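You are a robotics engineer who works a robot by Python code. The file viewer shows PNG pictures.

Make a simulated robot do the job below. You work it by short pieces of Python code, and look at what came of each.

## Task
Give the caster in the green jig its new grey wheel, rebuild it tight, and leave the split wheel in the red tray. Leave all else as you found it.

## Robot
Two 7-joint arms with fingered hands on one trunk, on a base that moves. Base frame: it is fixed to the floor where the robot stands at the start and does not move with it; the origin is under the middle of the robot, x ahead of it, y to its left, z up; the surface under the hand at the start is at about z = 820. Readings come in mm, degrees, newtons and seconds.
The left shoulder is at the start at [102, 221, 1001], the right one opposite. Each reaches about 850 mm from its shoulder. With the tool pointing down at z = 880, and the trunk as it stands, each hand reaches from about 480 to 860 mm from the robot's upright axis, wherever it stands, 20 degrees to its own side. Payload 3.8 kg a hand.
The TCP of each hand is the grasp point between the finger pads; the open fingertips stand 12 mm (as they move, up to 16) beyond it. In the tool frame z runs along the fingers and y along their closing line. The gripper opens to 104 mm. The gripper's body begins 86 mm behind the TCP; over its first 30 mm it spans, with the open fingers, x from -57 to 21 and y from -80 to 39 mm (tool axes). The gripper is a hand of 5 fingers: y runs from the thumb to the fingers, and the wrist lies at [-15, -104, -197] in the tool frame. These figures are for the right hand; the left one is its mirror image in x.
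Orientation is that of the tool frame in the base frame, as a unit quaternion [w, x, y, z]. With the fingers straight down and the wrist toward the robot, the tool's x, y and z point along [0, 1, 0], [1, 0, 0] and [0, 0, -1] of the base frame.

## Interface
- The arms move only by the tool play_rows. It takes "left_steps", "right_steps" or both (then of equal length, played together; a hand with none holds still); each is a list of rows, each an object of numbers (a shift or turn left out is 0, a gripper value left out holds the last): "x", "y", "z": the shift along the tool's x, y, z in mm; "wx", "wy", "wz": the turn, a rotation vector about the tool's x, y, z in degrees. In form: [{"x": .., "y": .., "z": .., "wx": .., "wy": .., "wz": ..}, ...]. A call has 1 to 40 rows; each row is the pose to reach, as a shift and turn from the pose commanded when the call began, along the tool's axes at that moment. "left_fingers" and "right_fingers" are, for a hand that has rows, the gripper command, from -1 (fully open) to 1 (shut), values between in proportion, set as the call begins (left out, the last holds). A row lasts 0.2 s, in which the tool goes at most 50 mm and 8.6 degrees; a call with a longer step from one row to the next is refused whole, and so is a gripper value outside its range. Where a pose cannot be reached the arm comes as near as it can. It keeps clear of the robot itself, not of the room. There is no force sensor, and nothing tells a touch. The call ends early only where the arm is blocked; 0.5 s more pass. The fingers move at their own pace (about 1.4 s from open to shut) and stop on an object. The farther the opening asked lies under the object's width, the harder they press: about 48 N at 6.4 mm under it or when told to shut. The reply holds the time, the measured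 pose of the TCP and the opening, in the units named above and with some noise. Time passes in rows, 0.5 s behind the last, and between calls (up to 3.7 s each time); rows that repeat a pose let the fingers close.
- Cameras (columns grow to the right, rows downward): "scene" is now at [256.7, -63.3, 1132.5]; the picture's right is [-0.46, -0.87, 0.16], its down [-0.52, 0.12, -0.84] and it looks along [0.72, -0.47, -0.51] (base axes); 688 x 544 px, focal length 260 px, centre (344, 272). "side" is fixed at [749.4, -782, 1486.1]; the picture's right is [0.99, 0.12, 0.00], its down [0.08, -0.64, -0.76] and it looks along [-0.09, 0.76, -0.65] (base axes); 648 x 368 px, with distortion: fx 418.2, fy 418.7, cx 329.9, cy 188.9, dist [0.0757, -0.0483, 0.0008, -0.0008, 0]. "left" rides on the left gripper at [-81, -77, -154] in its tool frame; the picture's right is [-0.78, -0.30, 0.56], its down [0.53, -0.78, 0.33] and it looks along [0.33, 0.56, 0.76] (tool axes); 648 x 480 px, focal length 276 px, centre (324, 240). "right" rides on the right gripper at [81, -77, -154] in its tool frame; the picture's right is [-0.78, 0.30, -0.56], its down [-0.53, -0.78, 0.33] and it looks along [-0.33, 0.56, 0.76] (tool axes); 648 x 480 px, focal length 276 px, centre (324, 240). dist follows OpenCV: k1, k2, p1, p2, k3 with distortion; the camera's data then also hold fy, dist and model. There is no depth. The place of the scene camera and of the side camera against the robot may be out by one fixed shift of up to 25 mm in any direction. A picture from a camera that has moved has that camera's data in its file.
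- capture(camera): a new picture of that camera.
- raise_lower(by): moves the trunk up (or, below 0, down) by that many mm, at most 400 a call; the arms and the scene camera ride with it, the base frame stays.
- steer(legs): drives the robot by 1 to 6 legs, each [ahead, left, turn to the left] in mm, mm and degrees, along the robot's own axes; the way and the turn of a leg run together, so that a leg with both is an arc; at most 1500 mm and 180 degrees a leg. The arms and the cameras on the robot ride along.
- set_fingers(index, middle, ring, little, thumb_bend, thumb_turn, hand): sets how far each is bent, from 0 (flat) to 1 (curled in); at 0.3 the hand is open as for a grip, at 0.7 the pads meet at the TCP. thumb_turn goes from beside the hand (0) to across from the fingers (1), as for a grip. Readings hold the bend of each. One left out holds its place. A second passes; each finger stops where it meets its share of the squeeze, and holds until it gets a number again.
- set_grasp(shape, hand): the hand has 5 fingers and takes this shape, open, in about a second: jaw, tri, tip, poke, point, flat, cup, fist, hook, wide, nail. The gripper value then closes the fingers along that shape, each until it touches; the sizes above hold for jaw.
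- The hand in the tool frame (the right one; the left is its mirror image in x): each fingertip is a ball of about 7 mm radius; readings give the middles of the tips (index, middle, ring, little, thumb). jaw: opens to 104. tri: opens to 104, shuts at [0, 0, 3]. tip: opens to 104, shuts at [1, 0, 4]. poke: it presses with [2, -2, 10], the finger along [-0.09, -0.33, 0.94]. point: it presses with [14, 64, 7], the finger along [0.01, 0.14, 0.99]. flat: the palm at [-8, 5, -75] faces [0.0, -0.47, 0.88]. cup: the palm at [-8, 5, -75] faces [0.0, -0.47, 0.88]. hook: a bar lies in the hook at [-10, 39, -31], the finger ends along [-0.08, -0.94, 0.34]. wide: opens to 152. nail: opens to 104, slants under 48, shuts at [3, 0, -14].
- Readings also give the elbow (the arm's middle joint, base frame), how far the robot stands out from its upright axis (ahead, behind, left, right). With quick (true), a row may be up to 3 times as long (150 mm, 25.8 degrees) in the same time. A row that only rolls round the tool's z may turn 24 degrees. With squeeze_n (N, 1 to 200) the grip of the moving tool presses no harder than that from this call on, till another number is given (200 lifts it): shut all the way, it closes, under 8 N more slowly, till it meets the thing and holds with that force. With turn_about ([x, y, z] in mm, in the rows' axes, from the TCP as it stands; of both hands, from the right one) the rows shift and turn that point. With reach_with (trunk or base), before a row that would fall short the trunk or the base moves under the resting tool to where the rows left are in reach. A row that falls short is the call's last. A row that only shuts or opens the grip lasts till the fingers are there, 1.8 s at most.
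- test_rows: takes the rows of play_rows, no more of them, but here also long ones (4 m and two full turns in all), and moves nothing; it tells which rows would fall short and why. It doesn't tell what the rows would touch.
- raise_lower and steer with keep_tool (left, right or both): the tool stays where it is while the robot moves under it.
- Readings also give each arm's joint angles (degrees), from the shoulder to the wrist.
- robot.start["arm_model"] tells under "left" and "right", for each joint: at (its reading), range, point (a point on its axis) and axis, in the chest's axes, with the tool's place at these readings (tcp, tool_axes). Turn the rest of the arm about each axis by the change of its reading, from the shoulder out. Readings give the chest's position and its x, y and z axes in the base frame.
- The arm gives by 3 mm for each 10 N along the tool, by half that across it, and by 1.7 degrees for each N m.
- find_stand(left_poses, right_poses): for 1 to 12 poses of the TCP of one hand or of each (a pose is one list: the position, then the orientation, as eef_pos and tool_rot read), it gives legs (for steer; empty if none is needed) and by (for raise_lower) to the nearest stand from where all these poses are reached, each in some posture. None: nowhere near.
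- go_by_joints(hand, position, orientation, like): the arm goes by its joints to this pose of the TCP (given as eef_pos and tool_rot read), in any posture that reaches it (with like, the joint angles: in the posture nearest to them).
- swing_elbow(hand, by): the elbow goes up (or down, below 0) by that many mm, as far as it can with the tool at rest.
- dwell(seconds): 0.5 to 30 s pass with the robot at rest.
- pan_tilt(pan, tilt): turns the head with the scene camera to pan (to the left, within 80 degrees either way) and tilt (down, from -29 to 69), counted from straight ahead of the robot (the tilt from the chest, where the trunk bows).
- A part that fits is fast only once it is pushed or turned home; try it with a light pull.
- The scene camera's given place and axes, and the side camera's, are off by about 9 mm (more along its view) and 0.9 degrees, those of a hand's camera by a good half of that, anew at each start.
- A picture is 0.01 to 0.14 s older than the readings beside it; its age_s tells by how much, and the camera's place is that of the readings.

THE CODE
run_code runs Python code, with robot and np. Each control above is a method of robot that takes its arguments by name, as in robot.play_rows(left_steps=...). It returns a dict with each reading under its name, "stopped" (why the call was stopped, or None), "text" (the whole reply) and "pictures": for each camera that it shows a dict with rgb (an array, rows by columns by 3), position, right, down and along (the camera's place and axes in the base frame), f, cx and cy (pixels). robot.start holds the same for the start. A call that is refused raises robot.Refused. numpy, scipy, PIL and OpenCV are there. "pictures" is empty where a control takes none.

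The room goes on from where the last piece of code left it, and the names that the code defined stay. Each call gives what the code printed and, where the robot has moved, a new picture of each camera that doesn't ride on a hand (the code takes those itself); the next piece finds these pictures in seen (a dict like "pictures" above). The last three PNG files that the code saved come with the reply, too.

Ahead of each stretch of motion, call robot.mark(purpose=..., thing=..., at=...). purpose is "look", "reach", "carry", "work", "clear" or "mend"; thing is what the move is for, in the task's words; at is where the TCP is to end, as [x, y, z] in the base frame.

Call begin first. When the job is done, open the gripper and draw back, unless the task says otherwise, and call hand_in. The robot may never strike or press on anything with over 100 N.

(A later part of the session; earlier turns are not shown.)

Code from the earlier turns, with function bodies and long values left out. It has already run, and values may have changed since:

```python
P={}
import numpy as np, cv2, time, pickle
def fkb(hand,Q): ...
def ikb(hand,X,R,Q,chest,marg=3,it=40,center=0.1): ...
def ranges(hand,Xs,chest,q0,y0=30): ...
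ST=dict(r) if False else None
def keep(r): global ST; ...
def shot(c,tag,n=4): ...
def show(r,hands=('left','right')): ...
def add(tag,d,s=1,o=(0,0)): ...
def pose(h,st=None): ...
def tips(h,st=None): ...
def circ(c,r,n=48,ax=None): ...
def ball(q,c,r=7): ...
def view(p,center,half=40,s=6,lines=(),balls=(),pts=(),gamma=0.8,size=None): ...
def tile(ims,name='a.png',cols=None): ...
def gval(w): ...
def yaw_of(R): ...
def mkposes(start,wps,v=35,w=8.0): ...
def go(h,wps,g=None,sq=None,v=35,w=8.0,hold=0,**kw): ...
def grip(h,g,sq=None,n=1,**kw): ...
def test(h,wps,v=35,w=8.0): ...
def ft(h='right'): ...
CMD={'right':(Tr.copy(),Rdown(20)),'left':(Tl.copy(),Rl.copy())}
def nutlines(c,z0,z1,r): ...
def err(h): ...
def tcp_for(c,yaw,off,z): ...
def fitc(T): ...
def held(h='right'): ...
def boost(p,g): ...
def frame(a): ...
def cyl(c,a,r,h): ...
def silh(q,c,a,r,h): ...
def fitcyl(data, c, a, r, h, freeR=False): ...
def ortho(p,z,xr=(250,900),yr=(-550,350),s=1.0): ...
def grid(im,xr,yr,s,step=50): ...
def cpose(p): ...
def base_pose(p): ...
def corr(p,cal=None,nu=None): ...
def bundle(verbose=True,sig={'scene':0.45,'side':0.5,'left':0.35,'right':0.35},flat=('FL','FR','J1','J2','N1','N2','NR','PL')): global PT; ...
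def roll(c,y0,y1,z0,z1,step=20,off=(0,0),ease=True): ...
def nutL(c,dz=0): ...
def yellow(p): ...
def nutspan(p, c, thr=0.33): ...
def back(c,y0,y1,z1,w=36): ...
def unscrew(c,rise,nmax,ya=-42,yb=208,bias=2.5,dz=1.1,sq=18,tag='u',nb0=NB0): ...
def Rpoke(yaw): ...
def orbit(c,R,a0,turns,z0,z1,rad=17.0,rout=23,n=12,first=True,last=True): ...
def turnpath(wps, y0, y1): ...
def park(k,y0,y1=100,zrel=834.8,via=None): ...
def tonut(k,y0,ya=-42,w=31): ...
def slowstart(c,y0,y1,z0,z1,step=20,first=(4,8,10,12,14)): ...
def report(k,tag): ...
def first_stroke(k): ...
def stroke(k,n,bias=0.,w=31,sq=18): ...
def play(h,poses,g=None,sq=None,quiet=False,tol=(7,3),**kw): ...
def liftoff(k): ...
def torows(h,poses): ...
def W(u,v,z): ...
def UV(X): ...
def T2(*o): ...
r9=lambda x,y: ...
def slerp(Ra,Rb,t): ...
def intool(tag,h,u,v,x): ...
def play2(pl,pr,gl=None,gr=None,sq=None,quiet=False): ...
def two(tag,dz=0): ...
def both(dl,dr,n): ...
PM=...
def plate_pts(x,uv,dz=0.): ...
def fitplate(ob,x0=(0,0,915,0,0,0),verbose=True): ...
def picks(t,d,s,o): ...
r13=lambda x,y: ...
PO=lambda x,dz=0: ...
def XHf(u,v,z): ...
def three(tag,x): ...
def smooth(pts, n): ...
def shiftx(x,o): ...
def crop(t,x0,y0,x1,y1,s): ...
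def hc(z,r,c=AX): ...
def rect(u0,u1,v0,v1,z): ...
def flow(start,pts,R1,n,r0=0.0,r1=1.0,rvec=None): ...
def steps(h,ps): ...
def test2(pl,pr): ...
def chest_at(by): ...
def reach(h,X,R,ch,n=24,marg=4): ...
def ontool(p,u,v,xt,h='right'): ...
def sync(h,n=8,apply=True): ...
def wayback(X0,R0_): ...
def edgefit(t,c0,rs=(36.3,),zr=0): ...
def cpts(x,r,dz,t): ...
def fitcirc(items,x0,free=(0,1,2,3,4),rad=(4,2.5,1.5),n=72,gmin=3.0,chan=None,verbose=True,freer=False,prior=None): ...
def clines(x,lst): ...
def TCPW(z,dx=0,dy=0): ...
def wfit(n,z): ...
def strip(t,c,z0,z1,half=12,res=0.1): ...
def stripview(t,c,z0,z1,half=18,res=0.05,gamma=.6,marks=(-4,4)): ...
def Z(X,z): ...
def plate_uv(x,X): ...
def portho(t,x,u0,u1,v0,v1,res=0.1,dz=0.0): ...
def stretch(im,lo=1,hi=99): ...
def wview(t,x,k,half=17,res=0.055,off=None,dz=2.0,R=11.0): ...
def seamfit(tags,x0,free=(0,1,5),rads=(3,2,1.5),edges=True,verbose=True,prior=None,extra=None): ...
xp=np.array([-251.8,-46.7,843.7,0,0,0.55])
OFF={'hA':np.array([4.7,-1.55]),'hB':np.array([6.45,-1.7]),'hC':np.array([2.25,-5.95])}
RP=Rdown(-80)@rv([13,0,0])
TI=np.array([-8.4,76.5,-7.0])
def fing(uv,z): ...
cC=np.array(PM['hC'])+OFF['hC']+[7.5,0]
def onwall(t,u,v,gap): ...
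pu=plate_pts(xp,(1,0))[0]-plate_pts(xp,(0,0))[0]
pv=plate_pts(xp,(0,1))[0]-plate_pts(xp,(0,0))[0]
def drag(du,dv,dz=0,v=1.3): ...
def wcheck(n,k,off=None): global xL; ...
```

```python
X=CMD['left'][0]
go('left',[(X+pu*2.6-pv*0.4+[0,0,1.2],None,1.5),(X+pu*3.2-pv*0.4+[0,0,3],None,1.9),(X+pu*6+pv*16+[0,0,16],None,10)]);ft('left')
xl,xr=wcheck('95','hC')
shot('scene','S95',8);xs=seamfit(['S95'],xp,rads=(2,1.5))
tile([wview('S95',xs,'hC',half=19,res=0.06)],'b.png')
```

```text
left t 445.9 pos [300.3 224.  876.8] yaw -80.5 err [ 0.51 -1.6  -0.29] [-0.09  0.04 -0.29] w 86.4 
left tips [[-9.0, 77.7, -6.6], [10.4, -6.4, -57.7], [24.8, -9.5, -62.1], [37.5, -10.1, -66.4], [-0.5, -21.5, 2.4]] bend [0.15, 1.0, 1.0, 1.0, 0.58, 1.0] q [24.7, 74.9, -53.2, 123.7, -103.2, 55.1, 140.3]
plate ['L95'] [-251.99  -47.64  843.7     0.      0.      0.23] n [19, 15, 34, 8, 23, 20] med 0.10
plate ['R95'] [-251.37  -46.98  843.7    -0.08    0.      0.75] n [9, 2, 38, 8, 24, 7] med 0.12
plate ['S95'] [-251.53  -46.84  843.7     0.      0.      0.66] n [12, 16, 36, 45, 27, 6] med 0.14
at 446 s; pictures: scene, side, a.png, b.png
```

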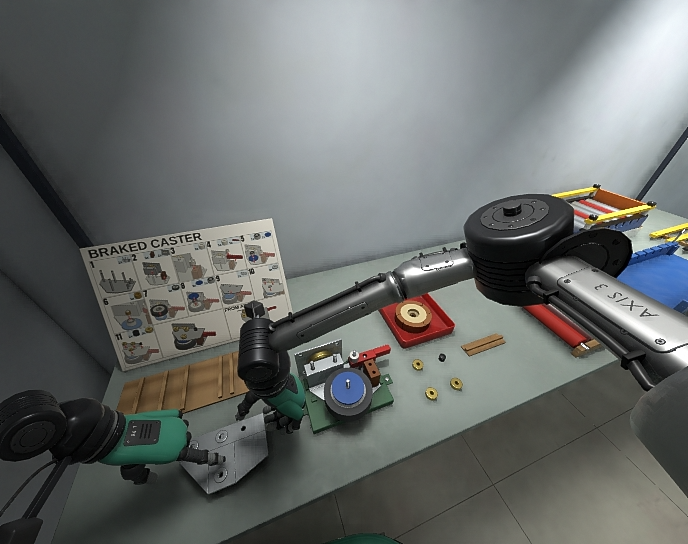

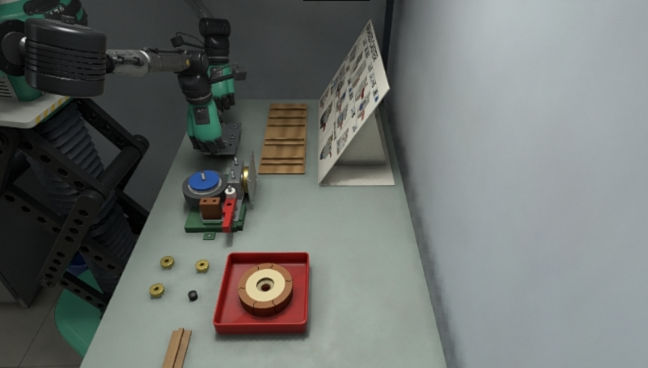

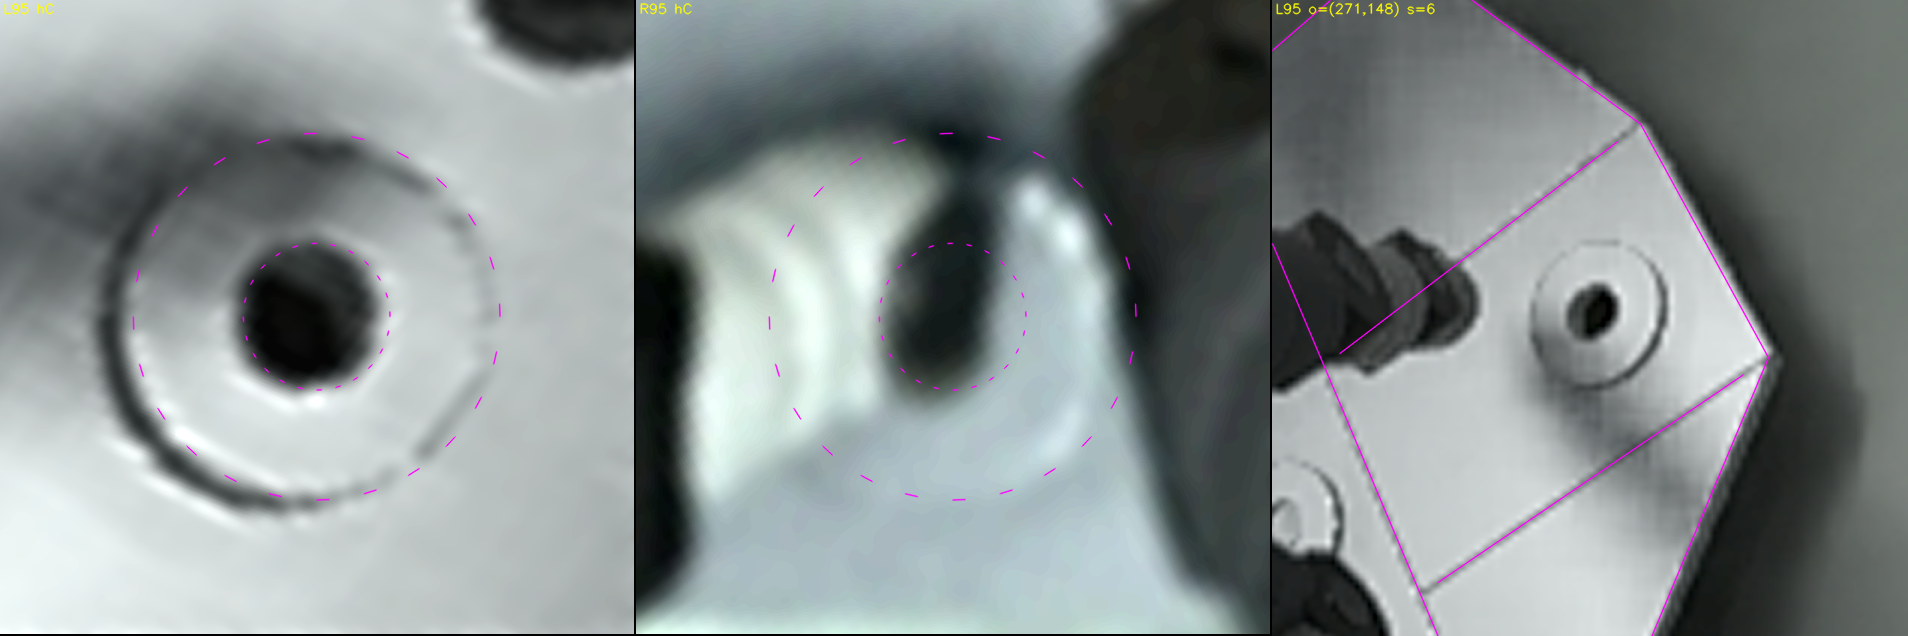

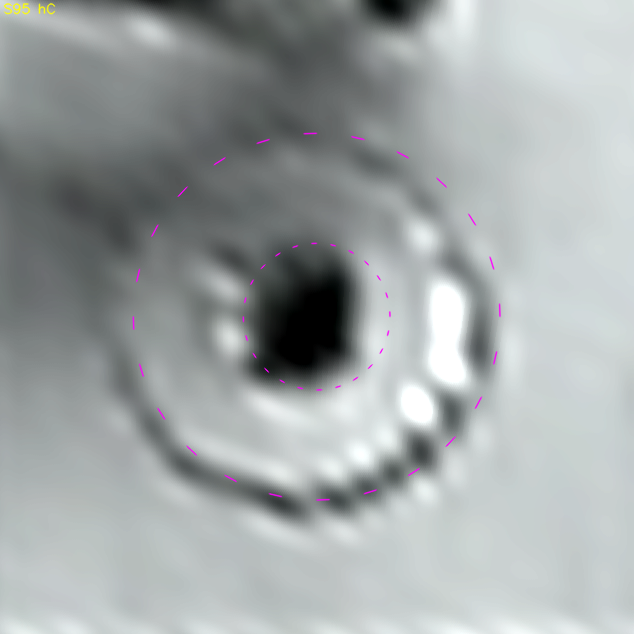

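```python
Hl=X+pu*2.9-pv*0.4;bias=plate_uv(xp,Hl+RP@TI)-np.array([-1.0,0]);print('bias',bias)
def fz(uv,z): return fing(np.array(uv)+bias,z)
cB=np.array(PM['hB'])+OFF['hB']
ps=flow(CMD['left'],[fz(cB,868),fz(cB,857)],None,6)+mkposes((fz(cB,857),RP),[(fz(cB,851.9),None,1.3)])
play('left',ps);print(ST['left_fingertips'][0],ST['left_bend'][0],ST['left_elbow'])
xL=np.array([-252.6,-48.2,843.7,0,0,0.6])
xl,xr=wcheck('96','hB',OFF['hB'])
```

```text
bias [-1.1  -2.05]
left t 448.4 pos [345.2 233.5 862.1] yaw -80.4 err [ 0.2  -0.78 -0.19] [ 0.03 -0.08 -0.19] w 86.4 
[-9.0, 77.7, -6.6] 0.15 [93.0, 482.9, 1164.1]
plate ['L96'] [-253.39  -48.52  843.7     0.      0.      0.43] n [19, 19, 45, 45, 24, 20, 14] med 0.20
plate ['R96'] [-251.08  -47.34  843.7    -0.65    0.      1.05] n [15, 3, 23, 8, 21, 4] med 0.19
at 448 s; pictures: scene, side, a.png
```

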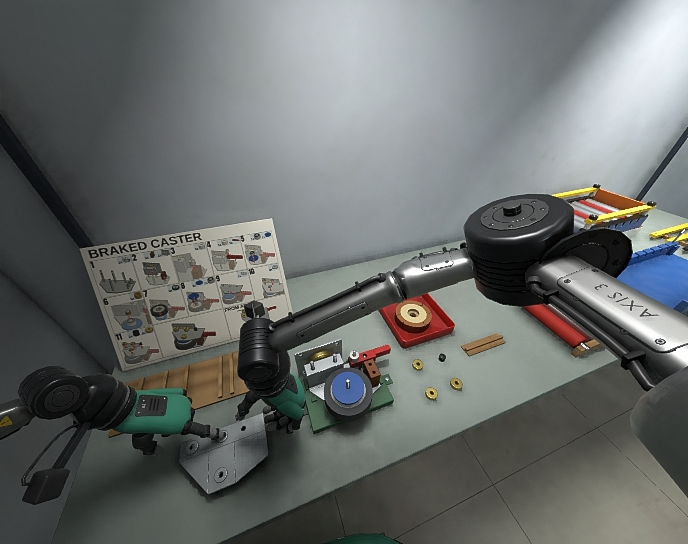

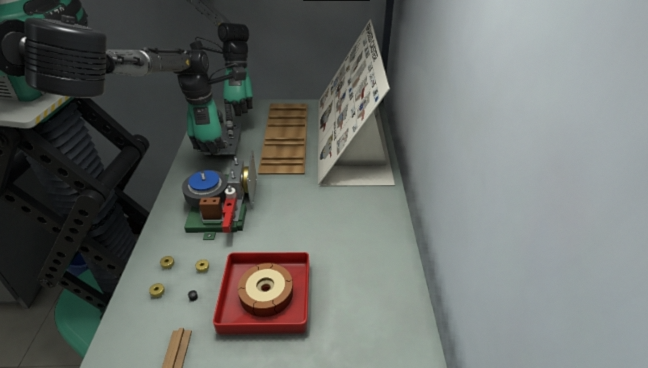

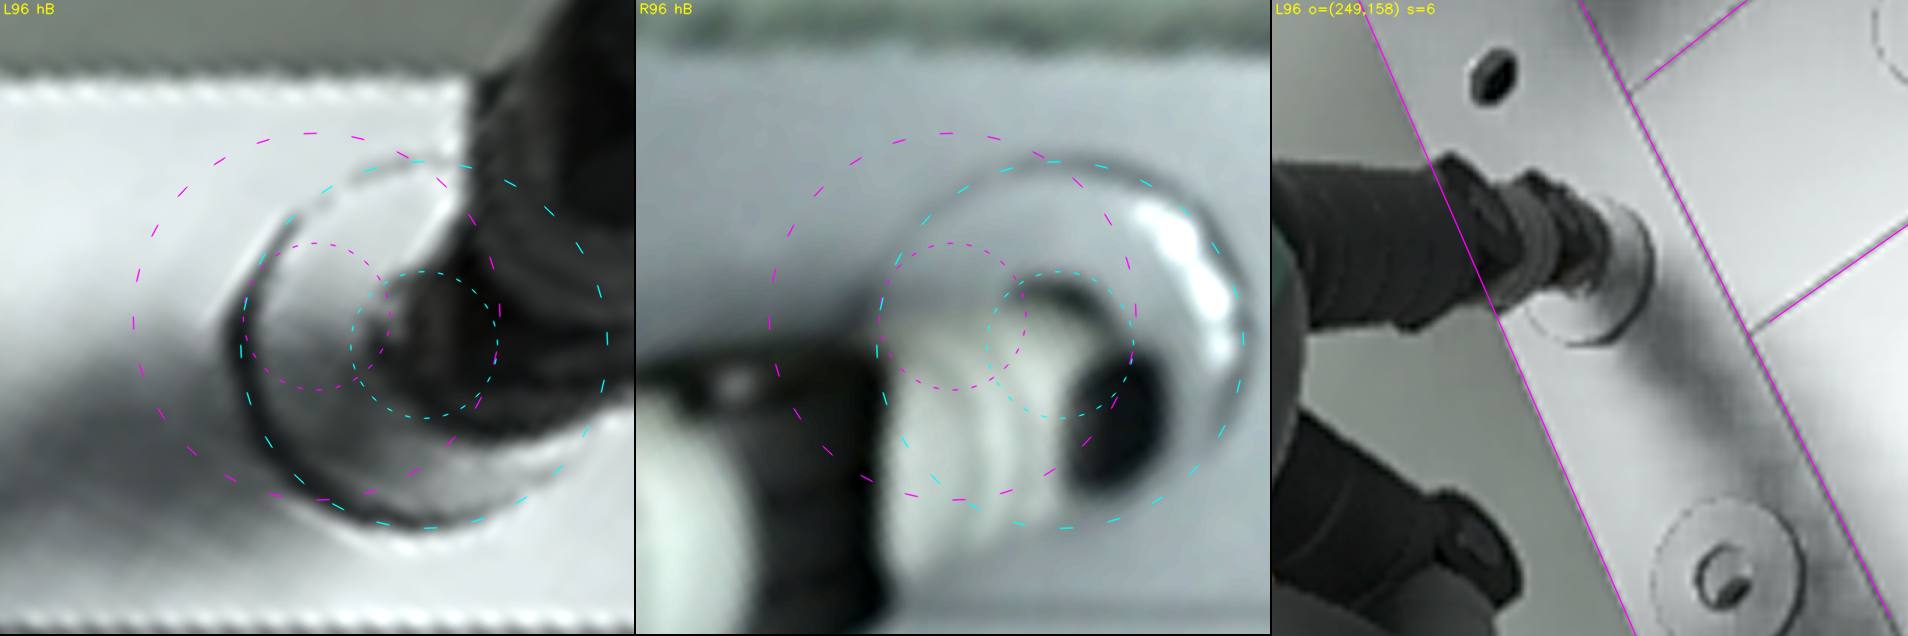

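```python
X=CMD['left'][0]+pu*-0.5+pv*1.8
go('left',[(X+[0,0,-0.1],None,1.9),(X+[0,0,-0.9],None,0.5),(X+pu*-6.6+pv*1.7+[0,0,-0.9],None,1.15)]);print(ST['left_fingertips'][0],ST['left_bend'][0])
xl,xr=wcheck('97','hB')
```

```text
left t 450.6 pos [347.6 241.2 860.1] yaw -80.4 err [ 0.23 -0.63 -1.29] [-0.2  -0.1  -0.19] w 86.0 
[-7.9, 77.4, -7.4] 0.16
plate ['L97'] [-254.16  -48.25  843.7     0.      0.      0.4 ] n [19, 19, 47, 44, 24, 20, 14] med 0.11
plate ['R97'] [-251.3   -47.29  843.7    -0.97    0.      0.78] n [13, 3, 29, 8, 23, 3] med 0.17
at 451 s; pictures: scene, side, a.png
```

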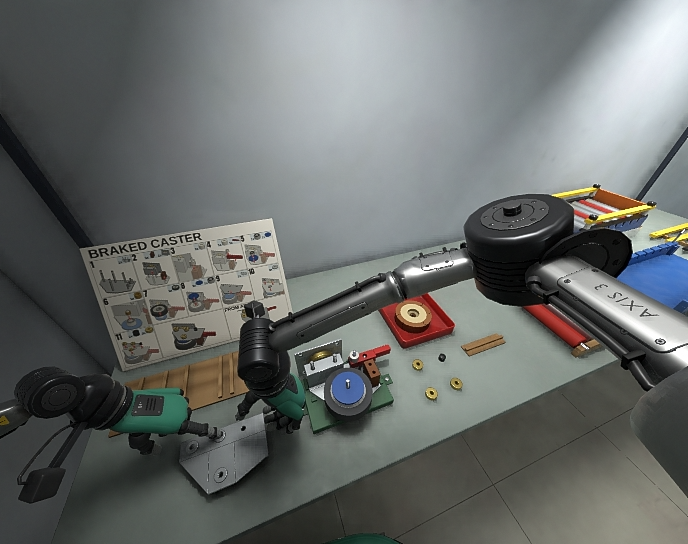

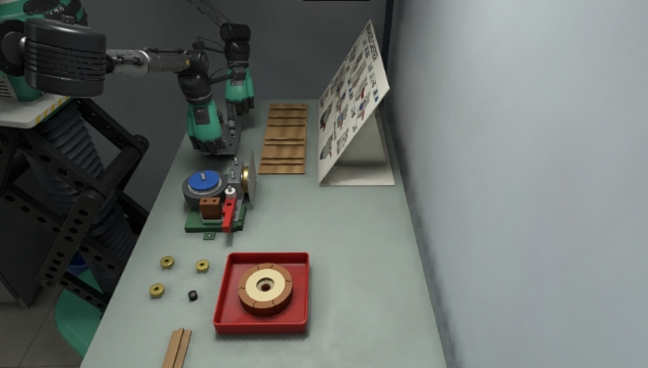

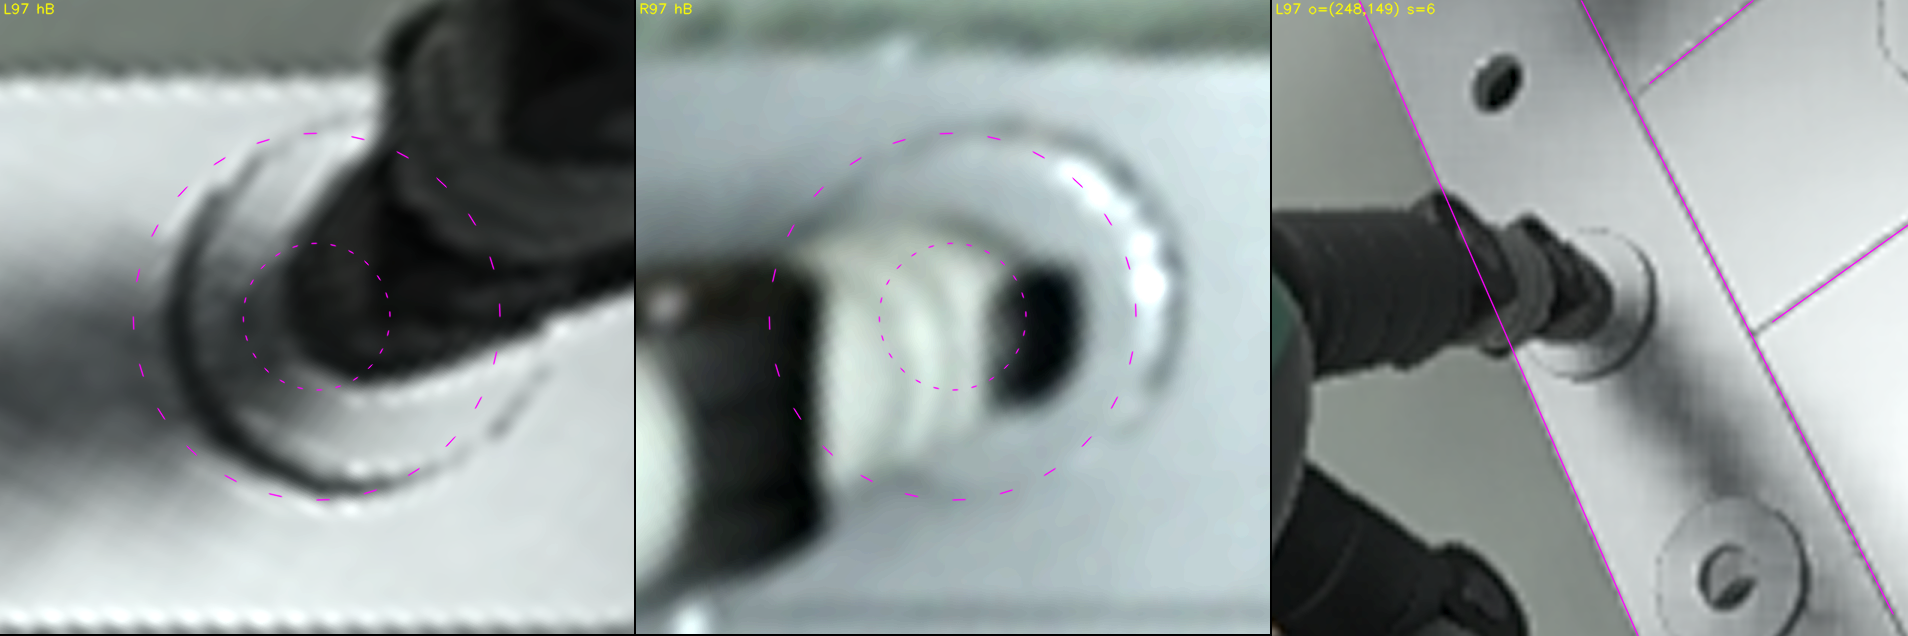

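```python
X=CMD['left'][0]+pu*-2.3+pv*-0.5
cA=np.array(PM['hA'])+OFF['hA'];bias=bias+[-0.5,1.8]
ps=mkposes(CMD['left'],[(X,None,0.8),(X,None),(X+[0,0,3],None,1.5)])
ps+=flow(ps[-1],[X+[0,0,12],fz(cA,866),fz(cA,856)],None,7)
play('left',ps);print(ST['left_fingertips'][0],ST['left_bend'][0],ST['left_elbow'])
shot('left','L98',6);shot('right','R98',6);shot('scene','S98',8)
xl=seamfit(['L98'],xL,rads=(3,2,1.5),prior=(xL,[1.5,1.5,1,1,1,.3]));xr=seamfit(['R98'],xp,rads=(2.5,1.5));xs=seamfit(['S98'],xp,rads=(2,1.5))
tile([wview('L98',xl,'hA',off=OFF['hA'],half=19,res=0.06),wview('R98',xr,'hA',off=OFF['hA'],half=19,res=0.06),wview('R98',xr,'hC',half=19,res=0.06),wview('L98',xl,'hB',half=19,res=0.06),wview('R98',xr,'hB',half=19,res=0.06),wview('S98',xs,'hB',half=19,res=0.06)],'a.png',3)
```

```text
left t 453.5 pos [338.5 285.5 864.6] yaw -80.5 err [-0.44 -0.61 -1.79] [ 0.04 -0.18 -0.32] w 86.2 
[-7.9, 77.4, -7.4] 0.16 [75.5, 499.3, 1197.3]
plate ['L98'] [-255.41  -49.25  843.7     0.      0.      0.35] n [19, 19, 47, 39, 24, 20, 14] med 0.19
plate ['R98'] [-251.46  -47.16  843.7     0.      0.      0.67] n [10, 2, 39, 8, 27, 8] med 0.16
plate ['S98'] [-251.82  -46.77  843.7     0.      0.      0.45] n [14, 16, 47, 41, 27, 10] med 0.11
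at 454 s; pictures: scene, side, a.png
```

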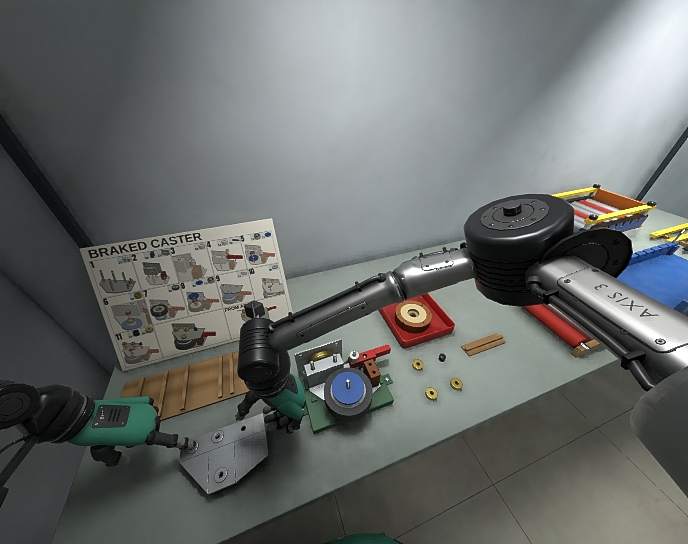

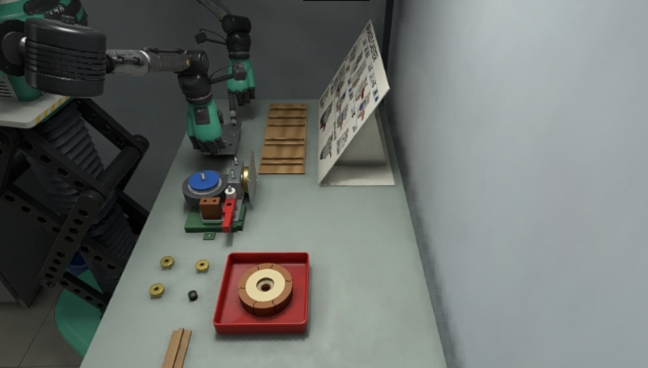

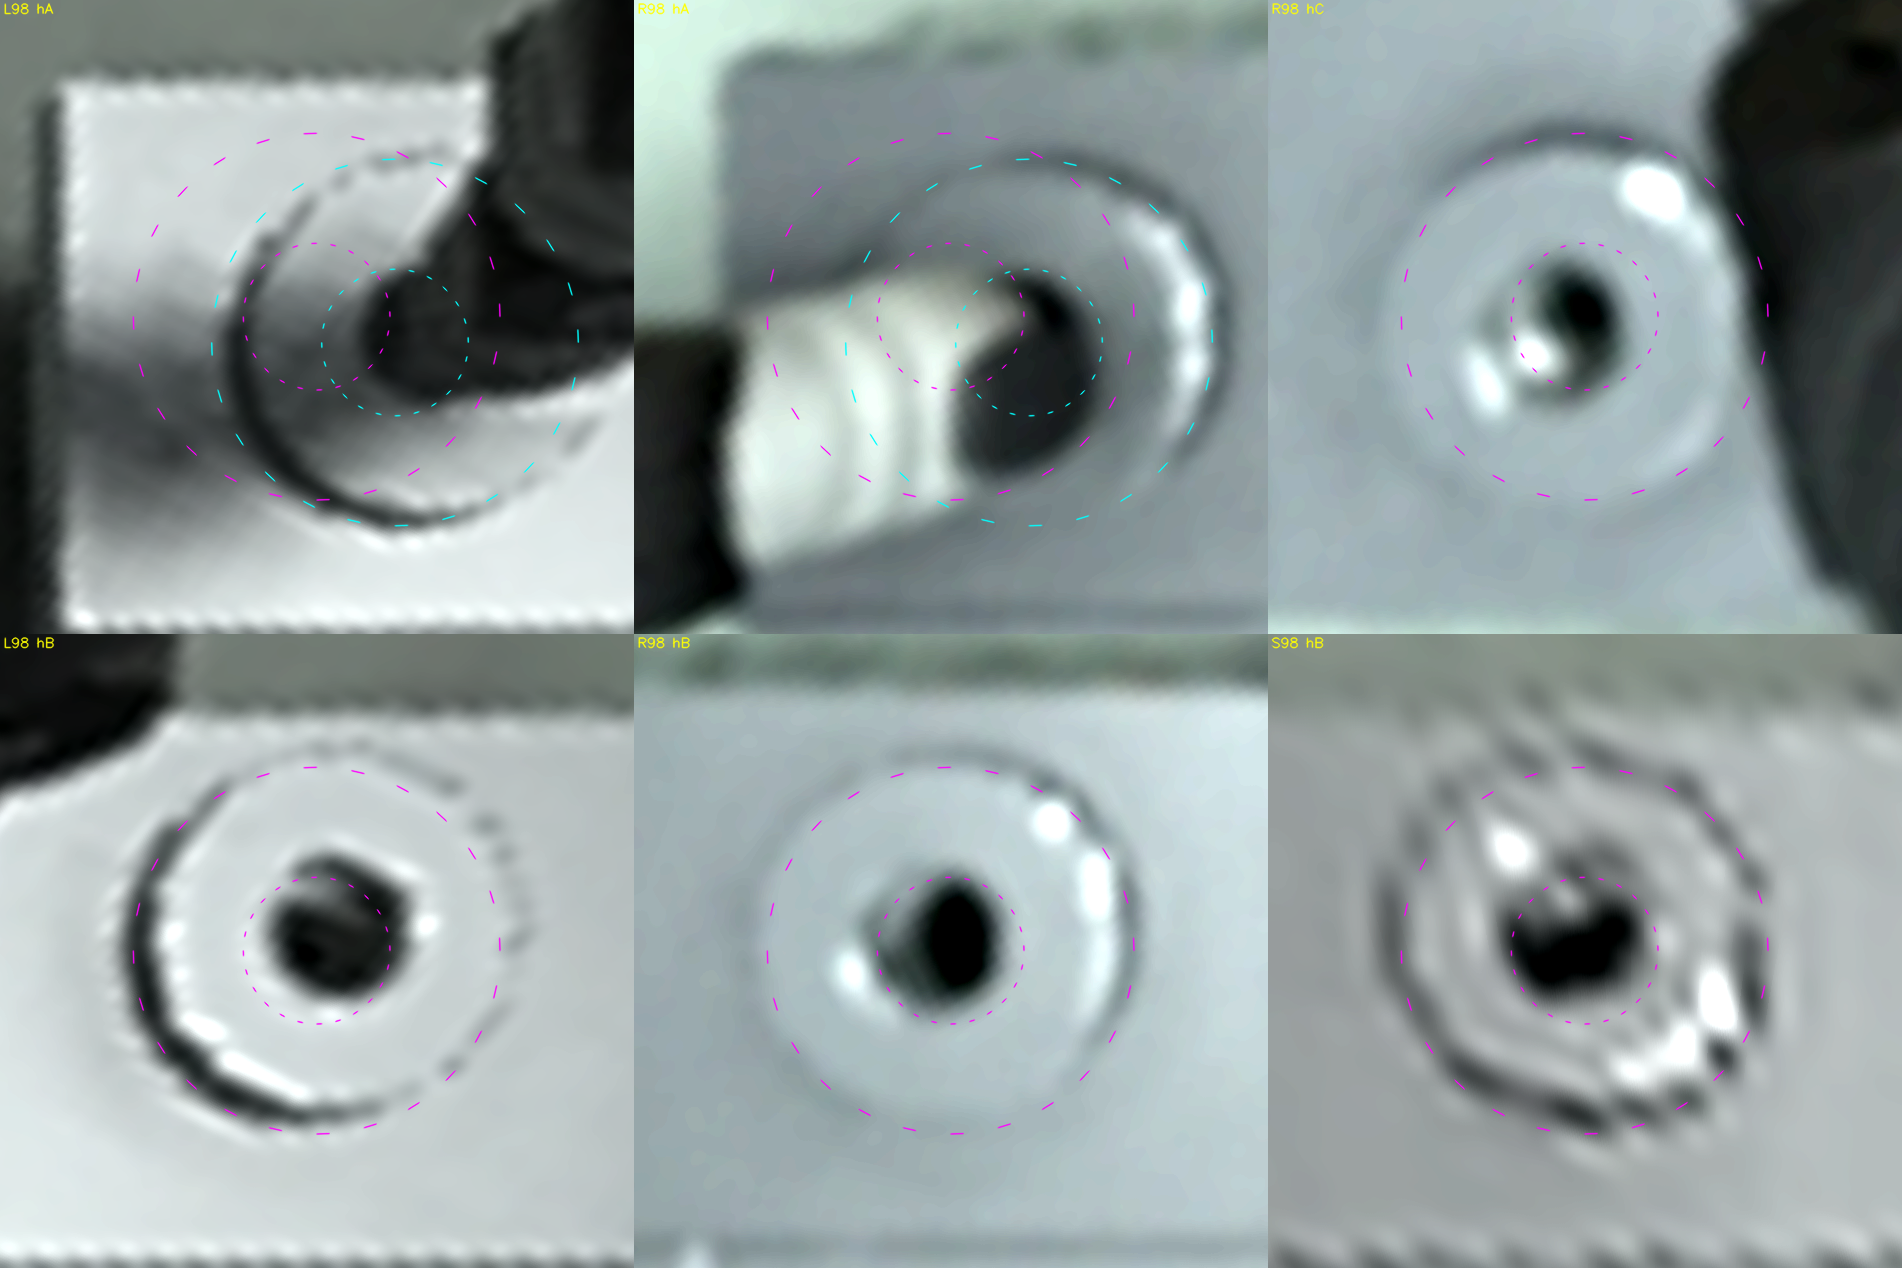

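```python
X=CMD['left'][0]+pu*1.0+pv*0.3;X[2]=861.3
go('left',[(X+[0,0,1.5],None,1.8),(X,None,0.75),(X+pu*-5.2+pv*1.0,None,1.1)]);print(ST['left_fingertips'][0],ST['left_bend'][0])
xL=np.array([-254.5,-48.8,843.7,0,0,0.5]);xl,xr=wcheck('99','hA')
```

```text
left t 456.0 pos [339.2 290.  860.1] yaw -80.4 err [-0.38 -0.46 -1.2 ] [-0.3  -0.22 -0.2 ] w 84.3 
[-7.8, 76.0, -6.2] 0.16
plate ['L99'] [-254.44  -48.14  843.7     0.      0.      0.41] n [19, 19, 45, 45, 25, 19, 14] med 0.10
plate ['R99'] [-251.49  -47.08  843.7    -0.43    0.      0.49] n [10, 1, 42, 8, 27, 5] med 0.09
at 456 s; pictures: scene, side, a.png
```

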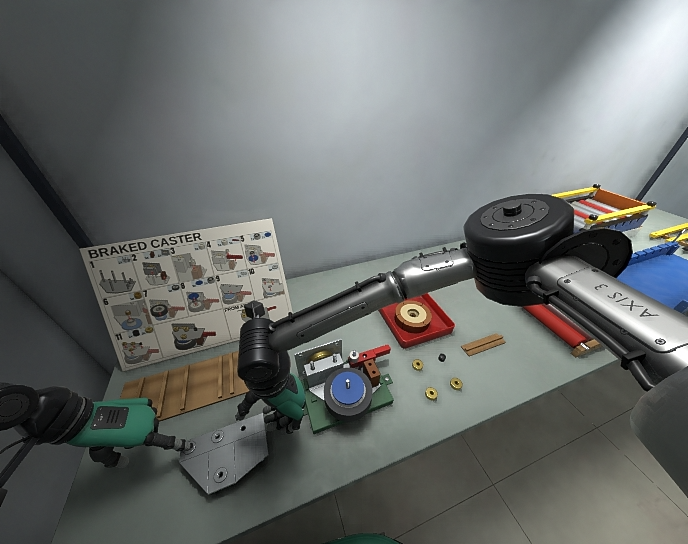

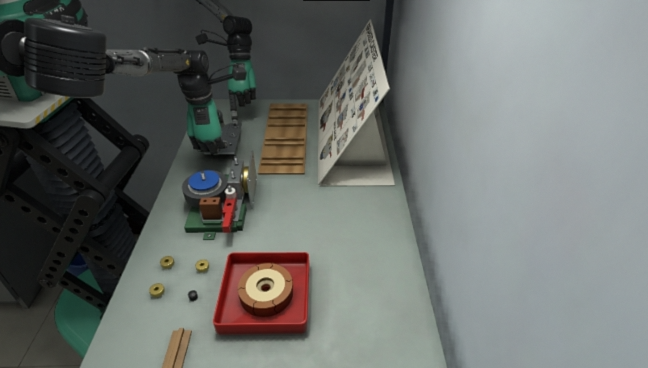

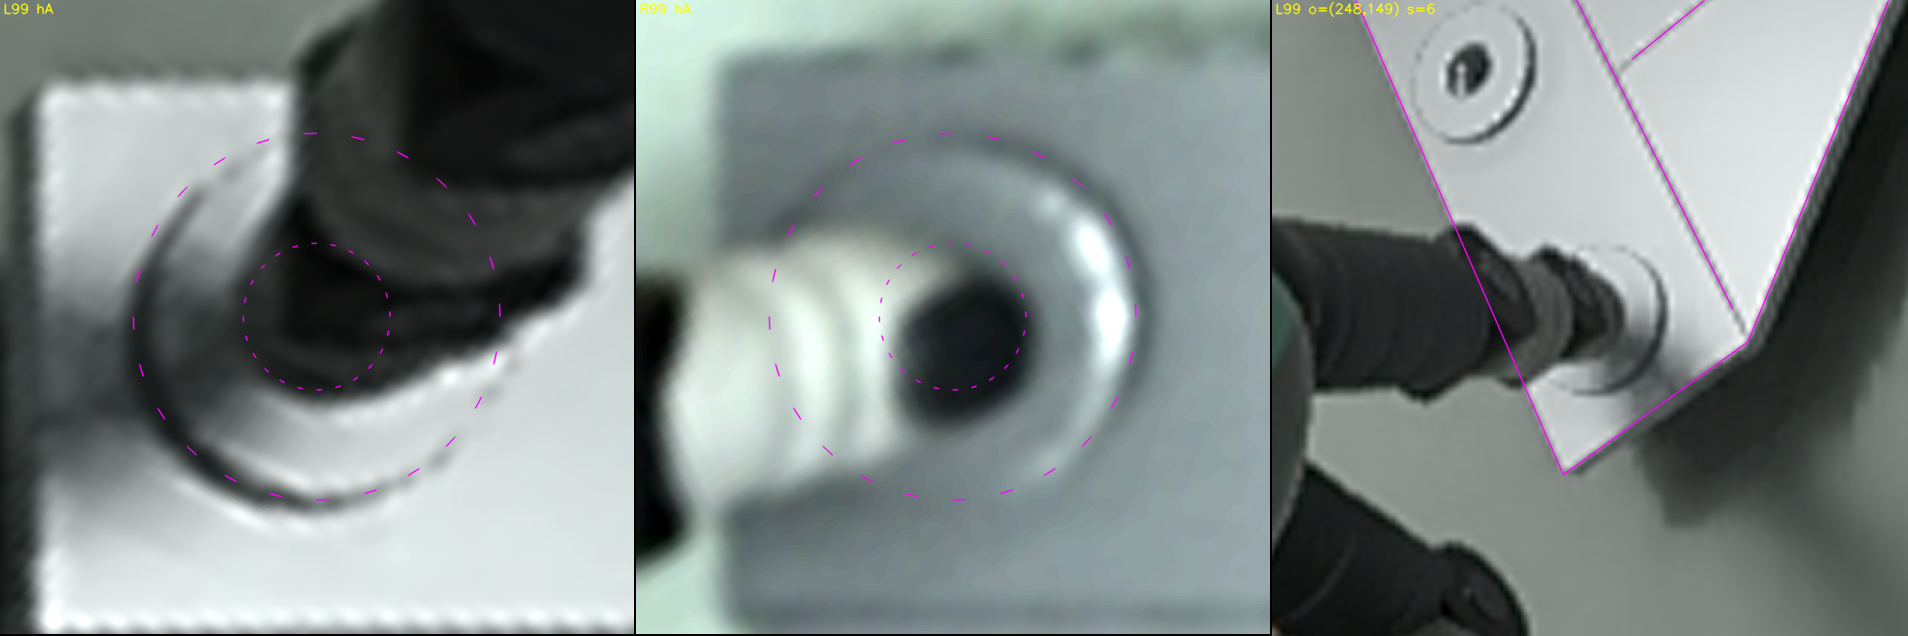

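```python
import inspect,glob,os
print(os.getcwd())
for f in sorted(glob.glob('/workdir/runs/start0/lib*.py'),key=lambda s:int(''.join(c for c in os.path.basename(s) if c.isdigit()) or 0)):
    print('#####',f,os.path.getsize(f))
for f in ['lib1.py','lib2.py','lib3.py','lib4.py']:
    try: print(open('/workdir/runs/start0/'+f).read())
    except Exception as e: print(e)
```

```text
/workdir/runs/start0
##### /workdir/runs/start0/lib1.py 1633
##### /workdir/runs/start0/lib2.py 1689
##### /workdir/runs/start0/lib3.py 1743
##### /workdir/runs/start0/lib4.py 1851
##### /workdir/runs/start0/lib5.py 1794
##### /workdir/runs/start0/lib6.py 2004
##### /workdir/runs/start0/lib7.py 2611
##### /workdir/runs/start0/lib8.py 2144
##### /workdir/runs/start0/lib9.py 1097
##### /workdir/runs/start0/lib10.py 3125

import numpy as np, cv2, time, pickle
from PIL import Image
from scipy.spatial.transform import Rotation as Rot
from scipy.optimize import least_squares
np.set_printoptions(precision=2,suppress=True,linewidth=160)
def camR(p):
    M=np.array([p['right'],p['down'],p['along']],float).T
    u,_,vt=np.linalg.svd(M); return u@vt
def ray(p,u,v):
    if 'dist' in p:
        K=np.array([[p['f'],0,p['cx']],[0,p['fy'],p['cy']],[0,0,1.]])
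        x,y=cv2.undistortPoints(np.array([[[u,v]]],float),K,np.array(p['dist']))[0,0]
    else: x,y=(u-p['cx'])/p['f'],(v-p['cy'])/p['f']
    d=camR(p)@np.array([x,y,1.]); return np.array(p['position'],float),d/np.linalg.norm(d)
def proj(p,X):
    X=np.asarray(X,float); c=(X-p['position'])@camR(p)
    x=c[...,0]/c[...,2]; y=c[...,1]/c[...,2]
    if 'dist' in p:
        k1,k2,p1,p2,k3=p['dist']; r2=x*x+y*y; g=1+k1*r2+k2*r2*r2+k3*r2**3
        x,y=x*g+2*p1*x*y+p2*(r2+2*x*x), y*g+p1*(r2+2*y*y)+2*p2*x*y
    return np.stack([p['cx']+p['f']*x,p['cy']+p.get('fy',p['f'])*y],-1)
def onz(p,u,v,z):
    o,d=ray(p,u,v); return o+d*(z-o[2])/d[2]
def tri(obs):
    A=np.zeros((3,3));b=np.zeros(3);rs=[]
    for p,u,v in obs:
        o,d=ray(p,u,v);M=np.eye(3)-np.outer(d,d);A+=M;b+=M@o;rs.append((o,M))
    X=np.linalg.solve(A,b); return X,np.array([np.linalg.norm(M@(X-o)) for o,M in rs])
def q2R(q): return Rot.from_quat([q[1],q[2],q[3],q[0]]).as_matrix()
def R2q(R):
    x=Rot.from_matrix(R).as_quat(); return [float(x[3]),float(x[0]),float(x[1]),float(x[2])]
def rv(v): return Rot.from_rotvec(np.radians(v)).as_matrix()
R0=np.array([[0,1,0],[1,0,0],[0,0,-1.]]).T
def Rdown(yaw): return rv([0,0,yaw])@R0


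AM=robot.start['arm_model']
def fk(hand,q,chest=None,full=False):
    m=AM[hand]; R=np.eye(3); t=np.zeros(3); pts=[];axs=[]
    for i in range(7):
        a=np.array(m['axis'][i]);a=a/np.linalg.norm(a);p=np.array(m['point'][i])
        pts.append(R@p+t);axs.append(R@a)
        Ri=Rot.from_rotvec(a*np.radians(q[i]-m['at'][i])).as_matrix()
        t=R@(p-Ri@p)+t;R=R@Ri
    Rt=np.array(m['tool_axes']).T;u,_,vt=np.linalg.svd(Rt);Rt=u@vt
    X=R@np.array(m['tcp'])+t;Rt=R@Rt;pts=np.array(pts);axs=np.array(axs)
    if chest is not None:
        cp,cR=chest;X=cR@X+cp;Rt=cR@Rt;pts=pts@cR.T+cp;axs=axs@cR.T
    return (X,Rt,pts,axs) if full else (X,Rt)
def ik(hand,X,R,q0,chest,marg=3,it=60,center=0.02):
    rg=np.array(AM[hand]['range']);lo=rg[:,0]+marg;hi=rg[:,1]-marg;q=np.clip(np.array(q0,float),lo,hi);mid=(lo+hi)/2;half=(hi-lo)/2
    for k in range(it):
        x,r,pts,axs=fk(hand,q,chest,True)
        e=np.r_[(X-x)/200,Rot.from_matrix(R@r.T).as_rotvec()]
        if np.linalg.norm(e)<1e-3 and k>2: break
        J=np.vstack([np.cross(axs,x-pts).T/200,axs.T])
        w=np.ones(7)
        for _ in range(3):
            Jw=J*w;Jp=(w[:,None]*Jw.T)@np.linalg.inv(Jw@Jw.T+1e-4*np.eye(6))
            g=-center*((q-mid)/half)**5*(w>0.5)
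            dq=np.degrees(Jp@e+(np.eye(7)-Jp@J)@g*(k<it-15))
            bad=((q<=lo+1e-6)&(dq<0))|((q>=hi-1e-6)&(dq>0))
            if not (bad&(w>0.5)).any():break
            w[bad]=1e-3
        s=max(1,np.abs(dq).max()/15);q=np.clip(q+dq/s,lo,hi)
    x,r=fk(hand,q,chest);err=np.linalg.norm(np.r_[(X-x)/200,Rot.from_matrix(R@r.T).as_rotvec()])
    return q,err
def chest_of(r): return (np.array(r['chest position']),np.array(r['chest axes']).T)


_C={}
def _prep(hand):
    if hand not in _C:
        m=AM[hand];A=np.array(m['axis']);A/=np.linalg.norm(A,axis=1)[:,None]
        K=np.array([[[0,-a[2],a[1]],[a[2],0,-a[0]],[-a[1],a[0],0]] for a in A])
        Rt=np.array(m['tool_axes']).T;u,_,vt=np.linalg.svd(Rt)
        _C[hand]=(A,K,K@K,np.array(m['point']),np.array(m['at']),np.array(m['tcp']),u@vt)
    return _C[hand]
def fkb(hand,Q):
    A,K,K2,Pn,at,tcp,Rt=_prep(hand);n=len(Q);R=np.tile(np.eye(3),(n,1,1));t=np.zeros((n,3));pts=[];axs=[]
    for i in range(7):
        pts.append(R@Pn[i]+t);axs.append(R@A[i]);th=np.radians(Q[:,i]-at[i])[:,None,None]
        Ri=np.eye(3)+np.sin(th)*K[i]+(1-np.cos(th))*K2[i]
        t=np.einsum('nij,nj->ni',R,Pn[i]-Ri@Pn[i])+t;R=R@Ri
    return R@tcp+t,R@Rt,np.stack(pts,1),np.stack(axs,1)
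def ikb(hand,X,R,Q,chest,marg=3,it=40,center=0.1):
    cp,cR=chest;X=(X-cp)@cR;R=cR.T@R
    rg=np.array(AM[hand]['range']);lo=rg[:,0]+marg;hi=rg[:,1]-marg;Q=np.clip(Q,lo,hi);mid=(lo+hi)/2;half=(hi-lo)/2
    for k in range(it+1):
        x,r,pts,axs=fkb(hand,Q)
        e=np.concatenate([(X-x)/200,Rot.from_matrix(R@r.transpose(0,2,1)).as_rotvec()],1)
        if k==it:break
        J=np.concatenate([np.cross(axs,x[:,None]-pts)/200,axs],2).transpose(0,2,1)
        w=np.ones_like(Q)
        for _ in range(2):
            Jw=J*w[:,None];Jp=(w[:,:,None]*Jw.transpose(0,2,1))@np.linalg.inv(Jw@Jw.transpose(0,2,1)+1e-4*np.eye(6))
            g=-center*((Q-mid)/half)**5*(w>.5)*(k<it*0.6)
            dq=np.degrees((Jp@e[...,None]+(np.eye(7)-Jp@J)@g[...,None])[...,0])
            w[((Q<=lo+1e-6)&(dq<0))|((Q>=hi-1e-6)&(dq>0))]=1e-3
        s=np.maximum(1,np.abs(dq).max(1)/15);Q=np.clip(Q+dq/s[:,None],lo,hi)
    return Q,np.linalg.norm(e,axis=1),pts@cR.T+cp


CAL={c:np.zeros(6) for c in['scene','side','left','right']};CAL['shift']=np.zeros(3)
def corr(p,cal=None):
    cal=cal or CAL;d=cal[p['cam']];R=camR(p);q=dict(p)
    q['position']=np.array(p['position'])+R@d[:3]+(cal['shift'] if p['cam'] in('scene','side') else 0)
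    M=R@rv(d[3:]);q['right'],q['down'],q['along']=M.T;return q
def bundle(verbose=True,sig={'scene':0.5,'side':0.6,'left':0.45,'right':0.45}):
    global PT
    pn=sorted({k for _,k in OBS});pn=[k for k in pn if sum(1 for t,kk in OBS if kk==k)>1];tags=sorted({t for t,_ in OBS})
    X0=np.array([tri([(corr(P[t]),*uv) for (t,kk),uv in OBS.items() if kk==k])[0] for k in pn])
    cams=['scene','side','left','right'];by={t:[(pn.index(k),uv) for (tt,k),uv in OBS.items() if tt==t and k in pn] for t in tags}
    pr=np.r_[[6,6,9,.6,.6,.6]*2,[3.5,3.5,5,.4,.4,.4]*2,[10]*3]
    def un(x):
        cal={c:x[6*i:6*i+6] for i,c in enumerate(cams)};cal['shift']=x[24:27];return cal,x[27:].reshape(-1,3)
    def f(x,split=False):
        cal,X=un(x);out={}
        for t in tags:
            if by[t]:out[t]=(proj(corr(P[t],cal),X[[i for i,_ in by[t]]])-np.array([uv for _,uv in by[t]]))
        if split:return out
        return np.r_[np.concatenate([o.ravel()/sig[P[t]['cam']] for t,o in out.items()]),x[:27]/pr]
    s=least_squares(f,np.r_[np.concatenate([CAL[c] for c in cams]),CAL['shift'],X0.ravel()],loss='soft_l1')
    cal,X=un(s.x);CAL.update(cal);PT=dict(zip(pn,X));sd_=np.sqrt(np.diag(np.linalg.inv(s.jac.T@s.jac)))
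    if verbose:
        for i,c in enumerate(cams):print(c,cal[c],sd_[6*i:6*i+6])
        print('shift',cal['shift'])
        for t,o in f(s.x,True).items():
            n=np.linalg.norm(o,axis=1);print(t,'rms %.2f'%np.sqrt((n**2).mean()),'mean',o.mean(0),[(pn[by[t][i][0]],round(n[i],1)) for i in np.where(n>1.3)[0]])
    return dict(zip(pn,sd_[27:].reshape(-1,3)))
at 456 s; pictures: none, as the robot has not moved
```

```python
print(ST['text'])
xl,xr=wcheck('100','hA')
print(bias,cA,cB,cC,TI,pu,pv)
tile([wview('L100',xl,k,half=19,res=0.06) for k in('hA','hB','hC')]+[wview('R100',xr,k,half=19,res=0.06) for k in('hA','hB','hC')],'b.png',cols=3)
shot('scene','S100',4)
tile([P['L100']['rgb'],P['R100']['rgb'],P['S100']['rgb'][:480,:648]],'c.png')
```

```text
time: 456.0
left_eef_pos: [339.2, 290.0, 860.1]
left_tool_rot: [-0.11, 0.99, 0.085, -0.008]
left_gripper_width: 84.3
left_shape: fingers
left_bend: [0.16, 1.0, 1.0, 1.0, 0.58, 1.0]
left_fingertips: [[-7.8, 76.0, -6.2], [10.4, -6.4, -57.7], [24.8, -9.5, -62.1], [37.5, -10.1, -66.4], [-0.5, -21.5, 2.4]]
left_joint angles: [24.8, 75.2, -50.4, 110.6, -92.3, 55.5, 123.8]
left_elbow: [72.5, 496.4, 1194.7]
right_eef_pos: [357.9, 73.1, 891.2]
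right_tool_rot: [-0.318, 0.944, 0.086, 0.003]
right_gripper_width: 36.2
right_shape: fingers
right_bend: [0.68, 0.67, 0.66, 0.56, 0.53, 1.0]
right_fingertips: [[6.7, 10.2, 3.9], [-10.8, 10.8, 3.4], [-26.4, 12.0, 0.9], [-43.0, 27.8, -11.2], [-1.0, -40.3, 2.6]]
right_joint angles: [87.3, 14.1, -113.3, 101.3, 76.6, -66.8, 172.3]
right_elbow: [305.9, -266.7, 1242.2]
left joints allow a turn about the tool's z of: [260.0, -30.0]
trunk travel left (down, up): [-350.0, 106.0]
robot x, y, heading: [0.6, -3.9, 0.2]
stands out: [408.0, 332.0, 569.0, 330.0]
chest position: [-19.8, -0.6, 1277.4]
chest axes: [[0.9995, 0.0, -0.0322], [0.0, 1.0, 0.0], [0.0322, 0.0, 0.9995]]
head pan, tilt: [-11.9, 36.0]
plate ['L100'] [-254.42  -48.16  843.7     0.      0.      0.4 ] n [19, 19, 45, 45, 25, 19, 14] med 0.11
plate ['R100'] [-251.47  -47.06  843.7    -0.39    0.      0.54] n [11, 1, 39, 8, 27, 5] med 0.09
[-1.6  -0.25] [-51.2   62.55] [ 0.45 62.4 ] [ 9.75 -5.95] [-8.4 76.5 -7. ] [ 0.15 -0.99  0.  ] [0.99 0.15 0.  ]
at 456 s; pictures: a.png, b.png, c.png
```

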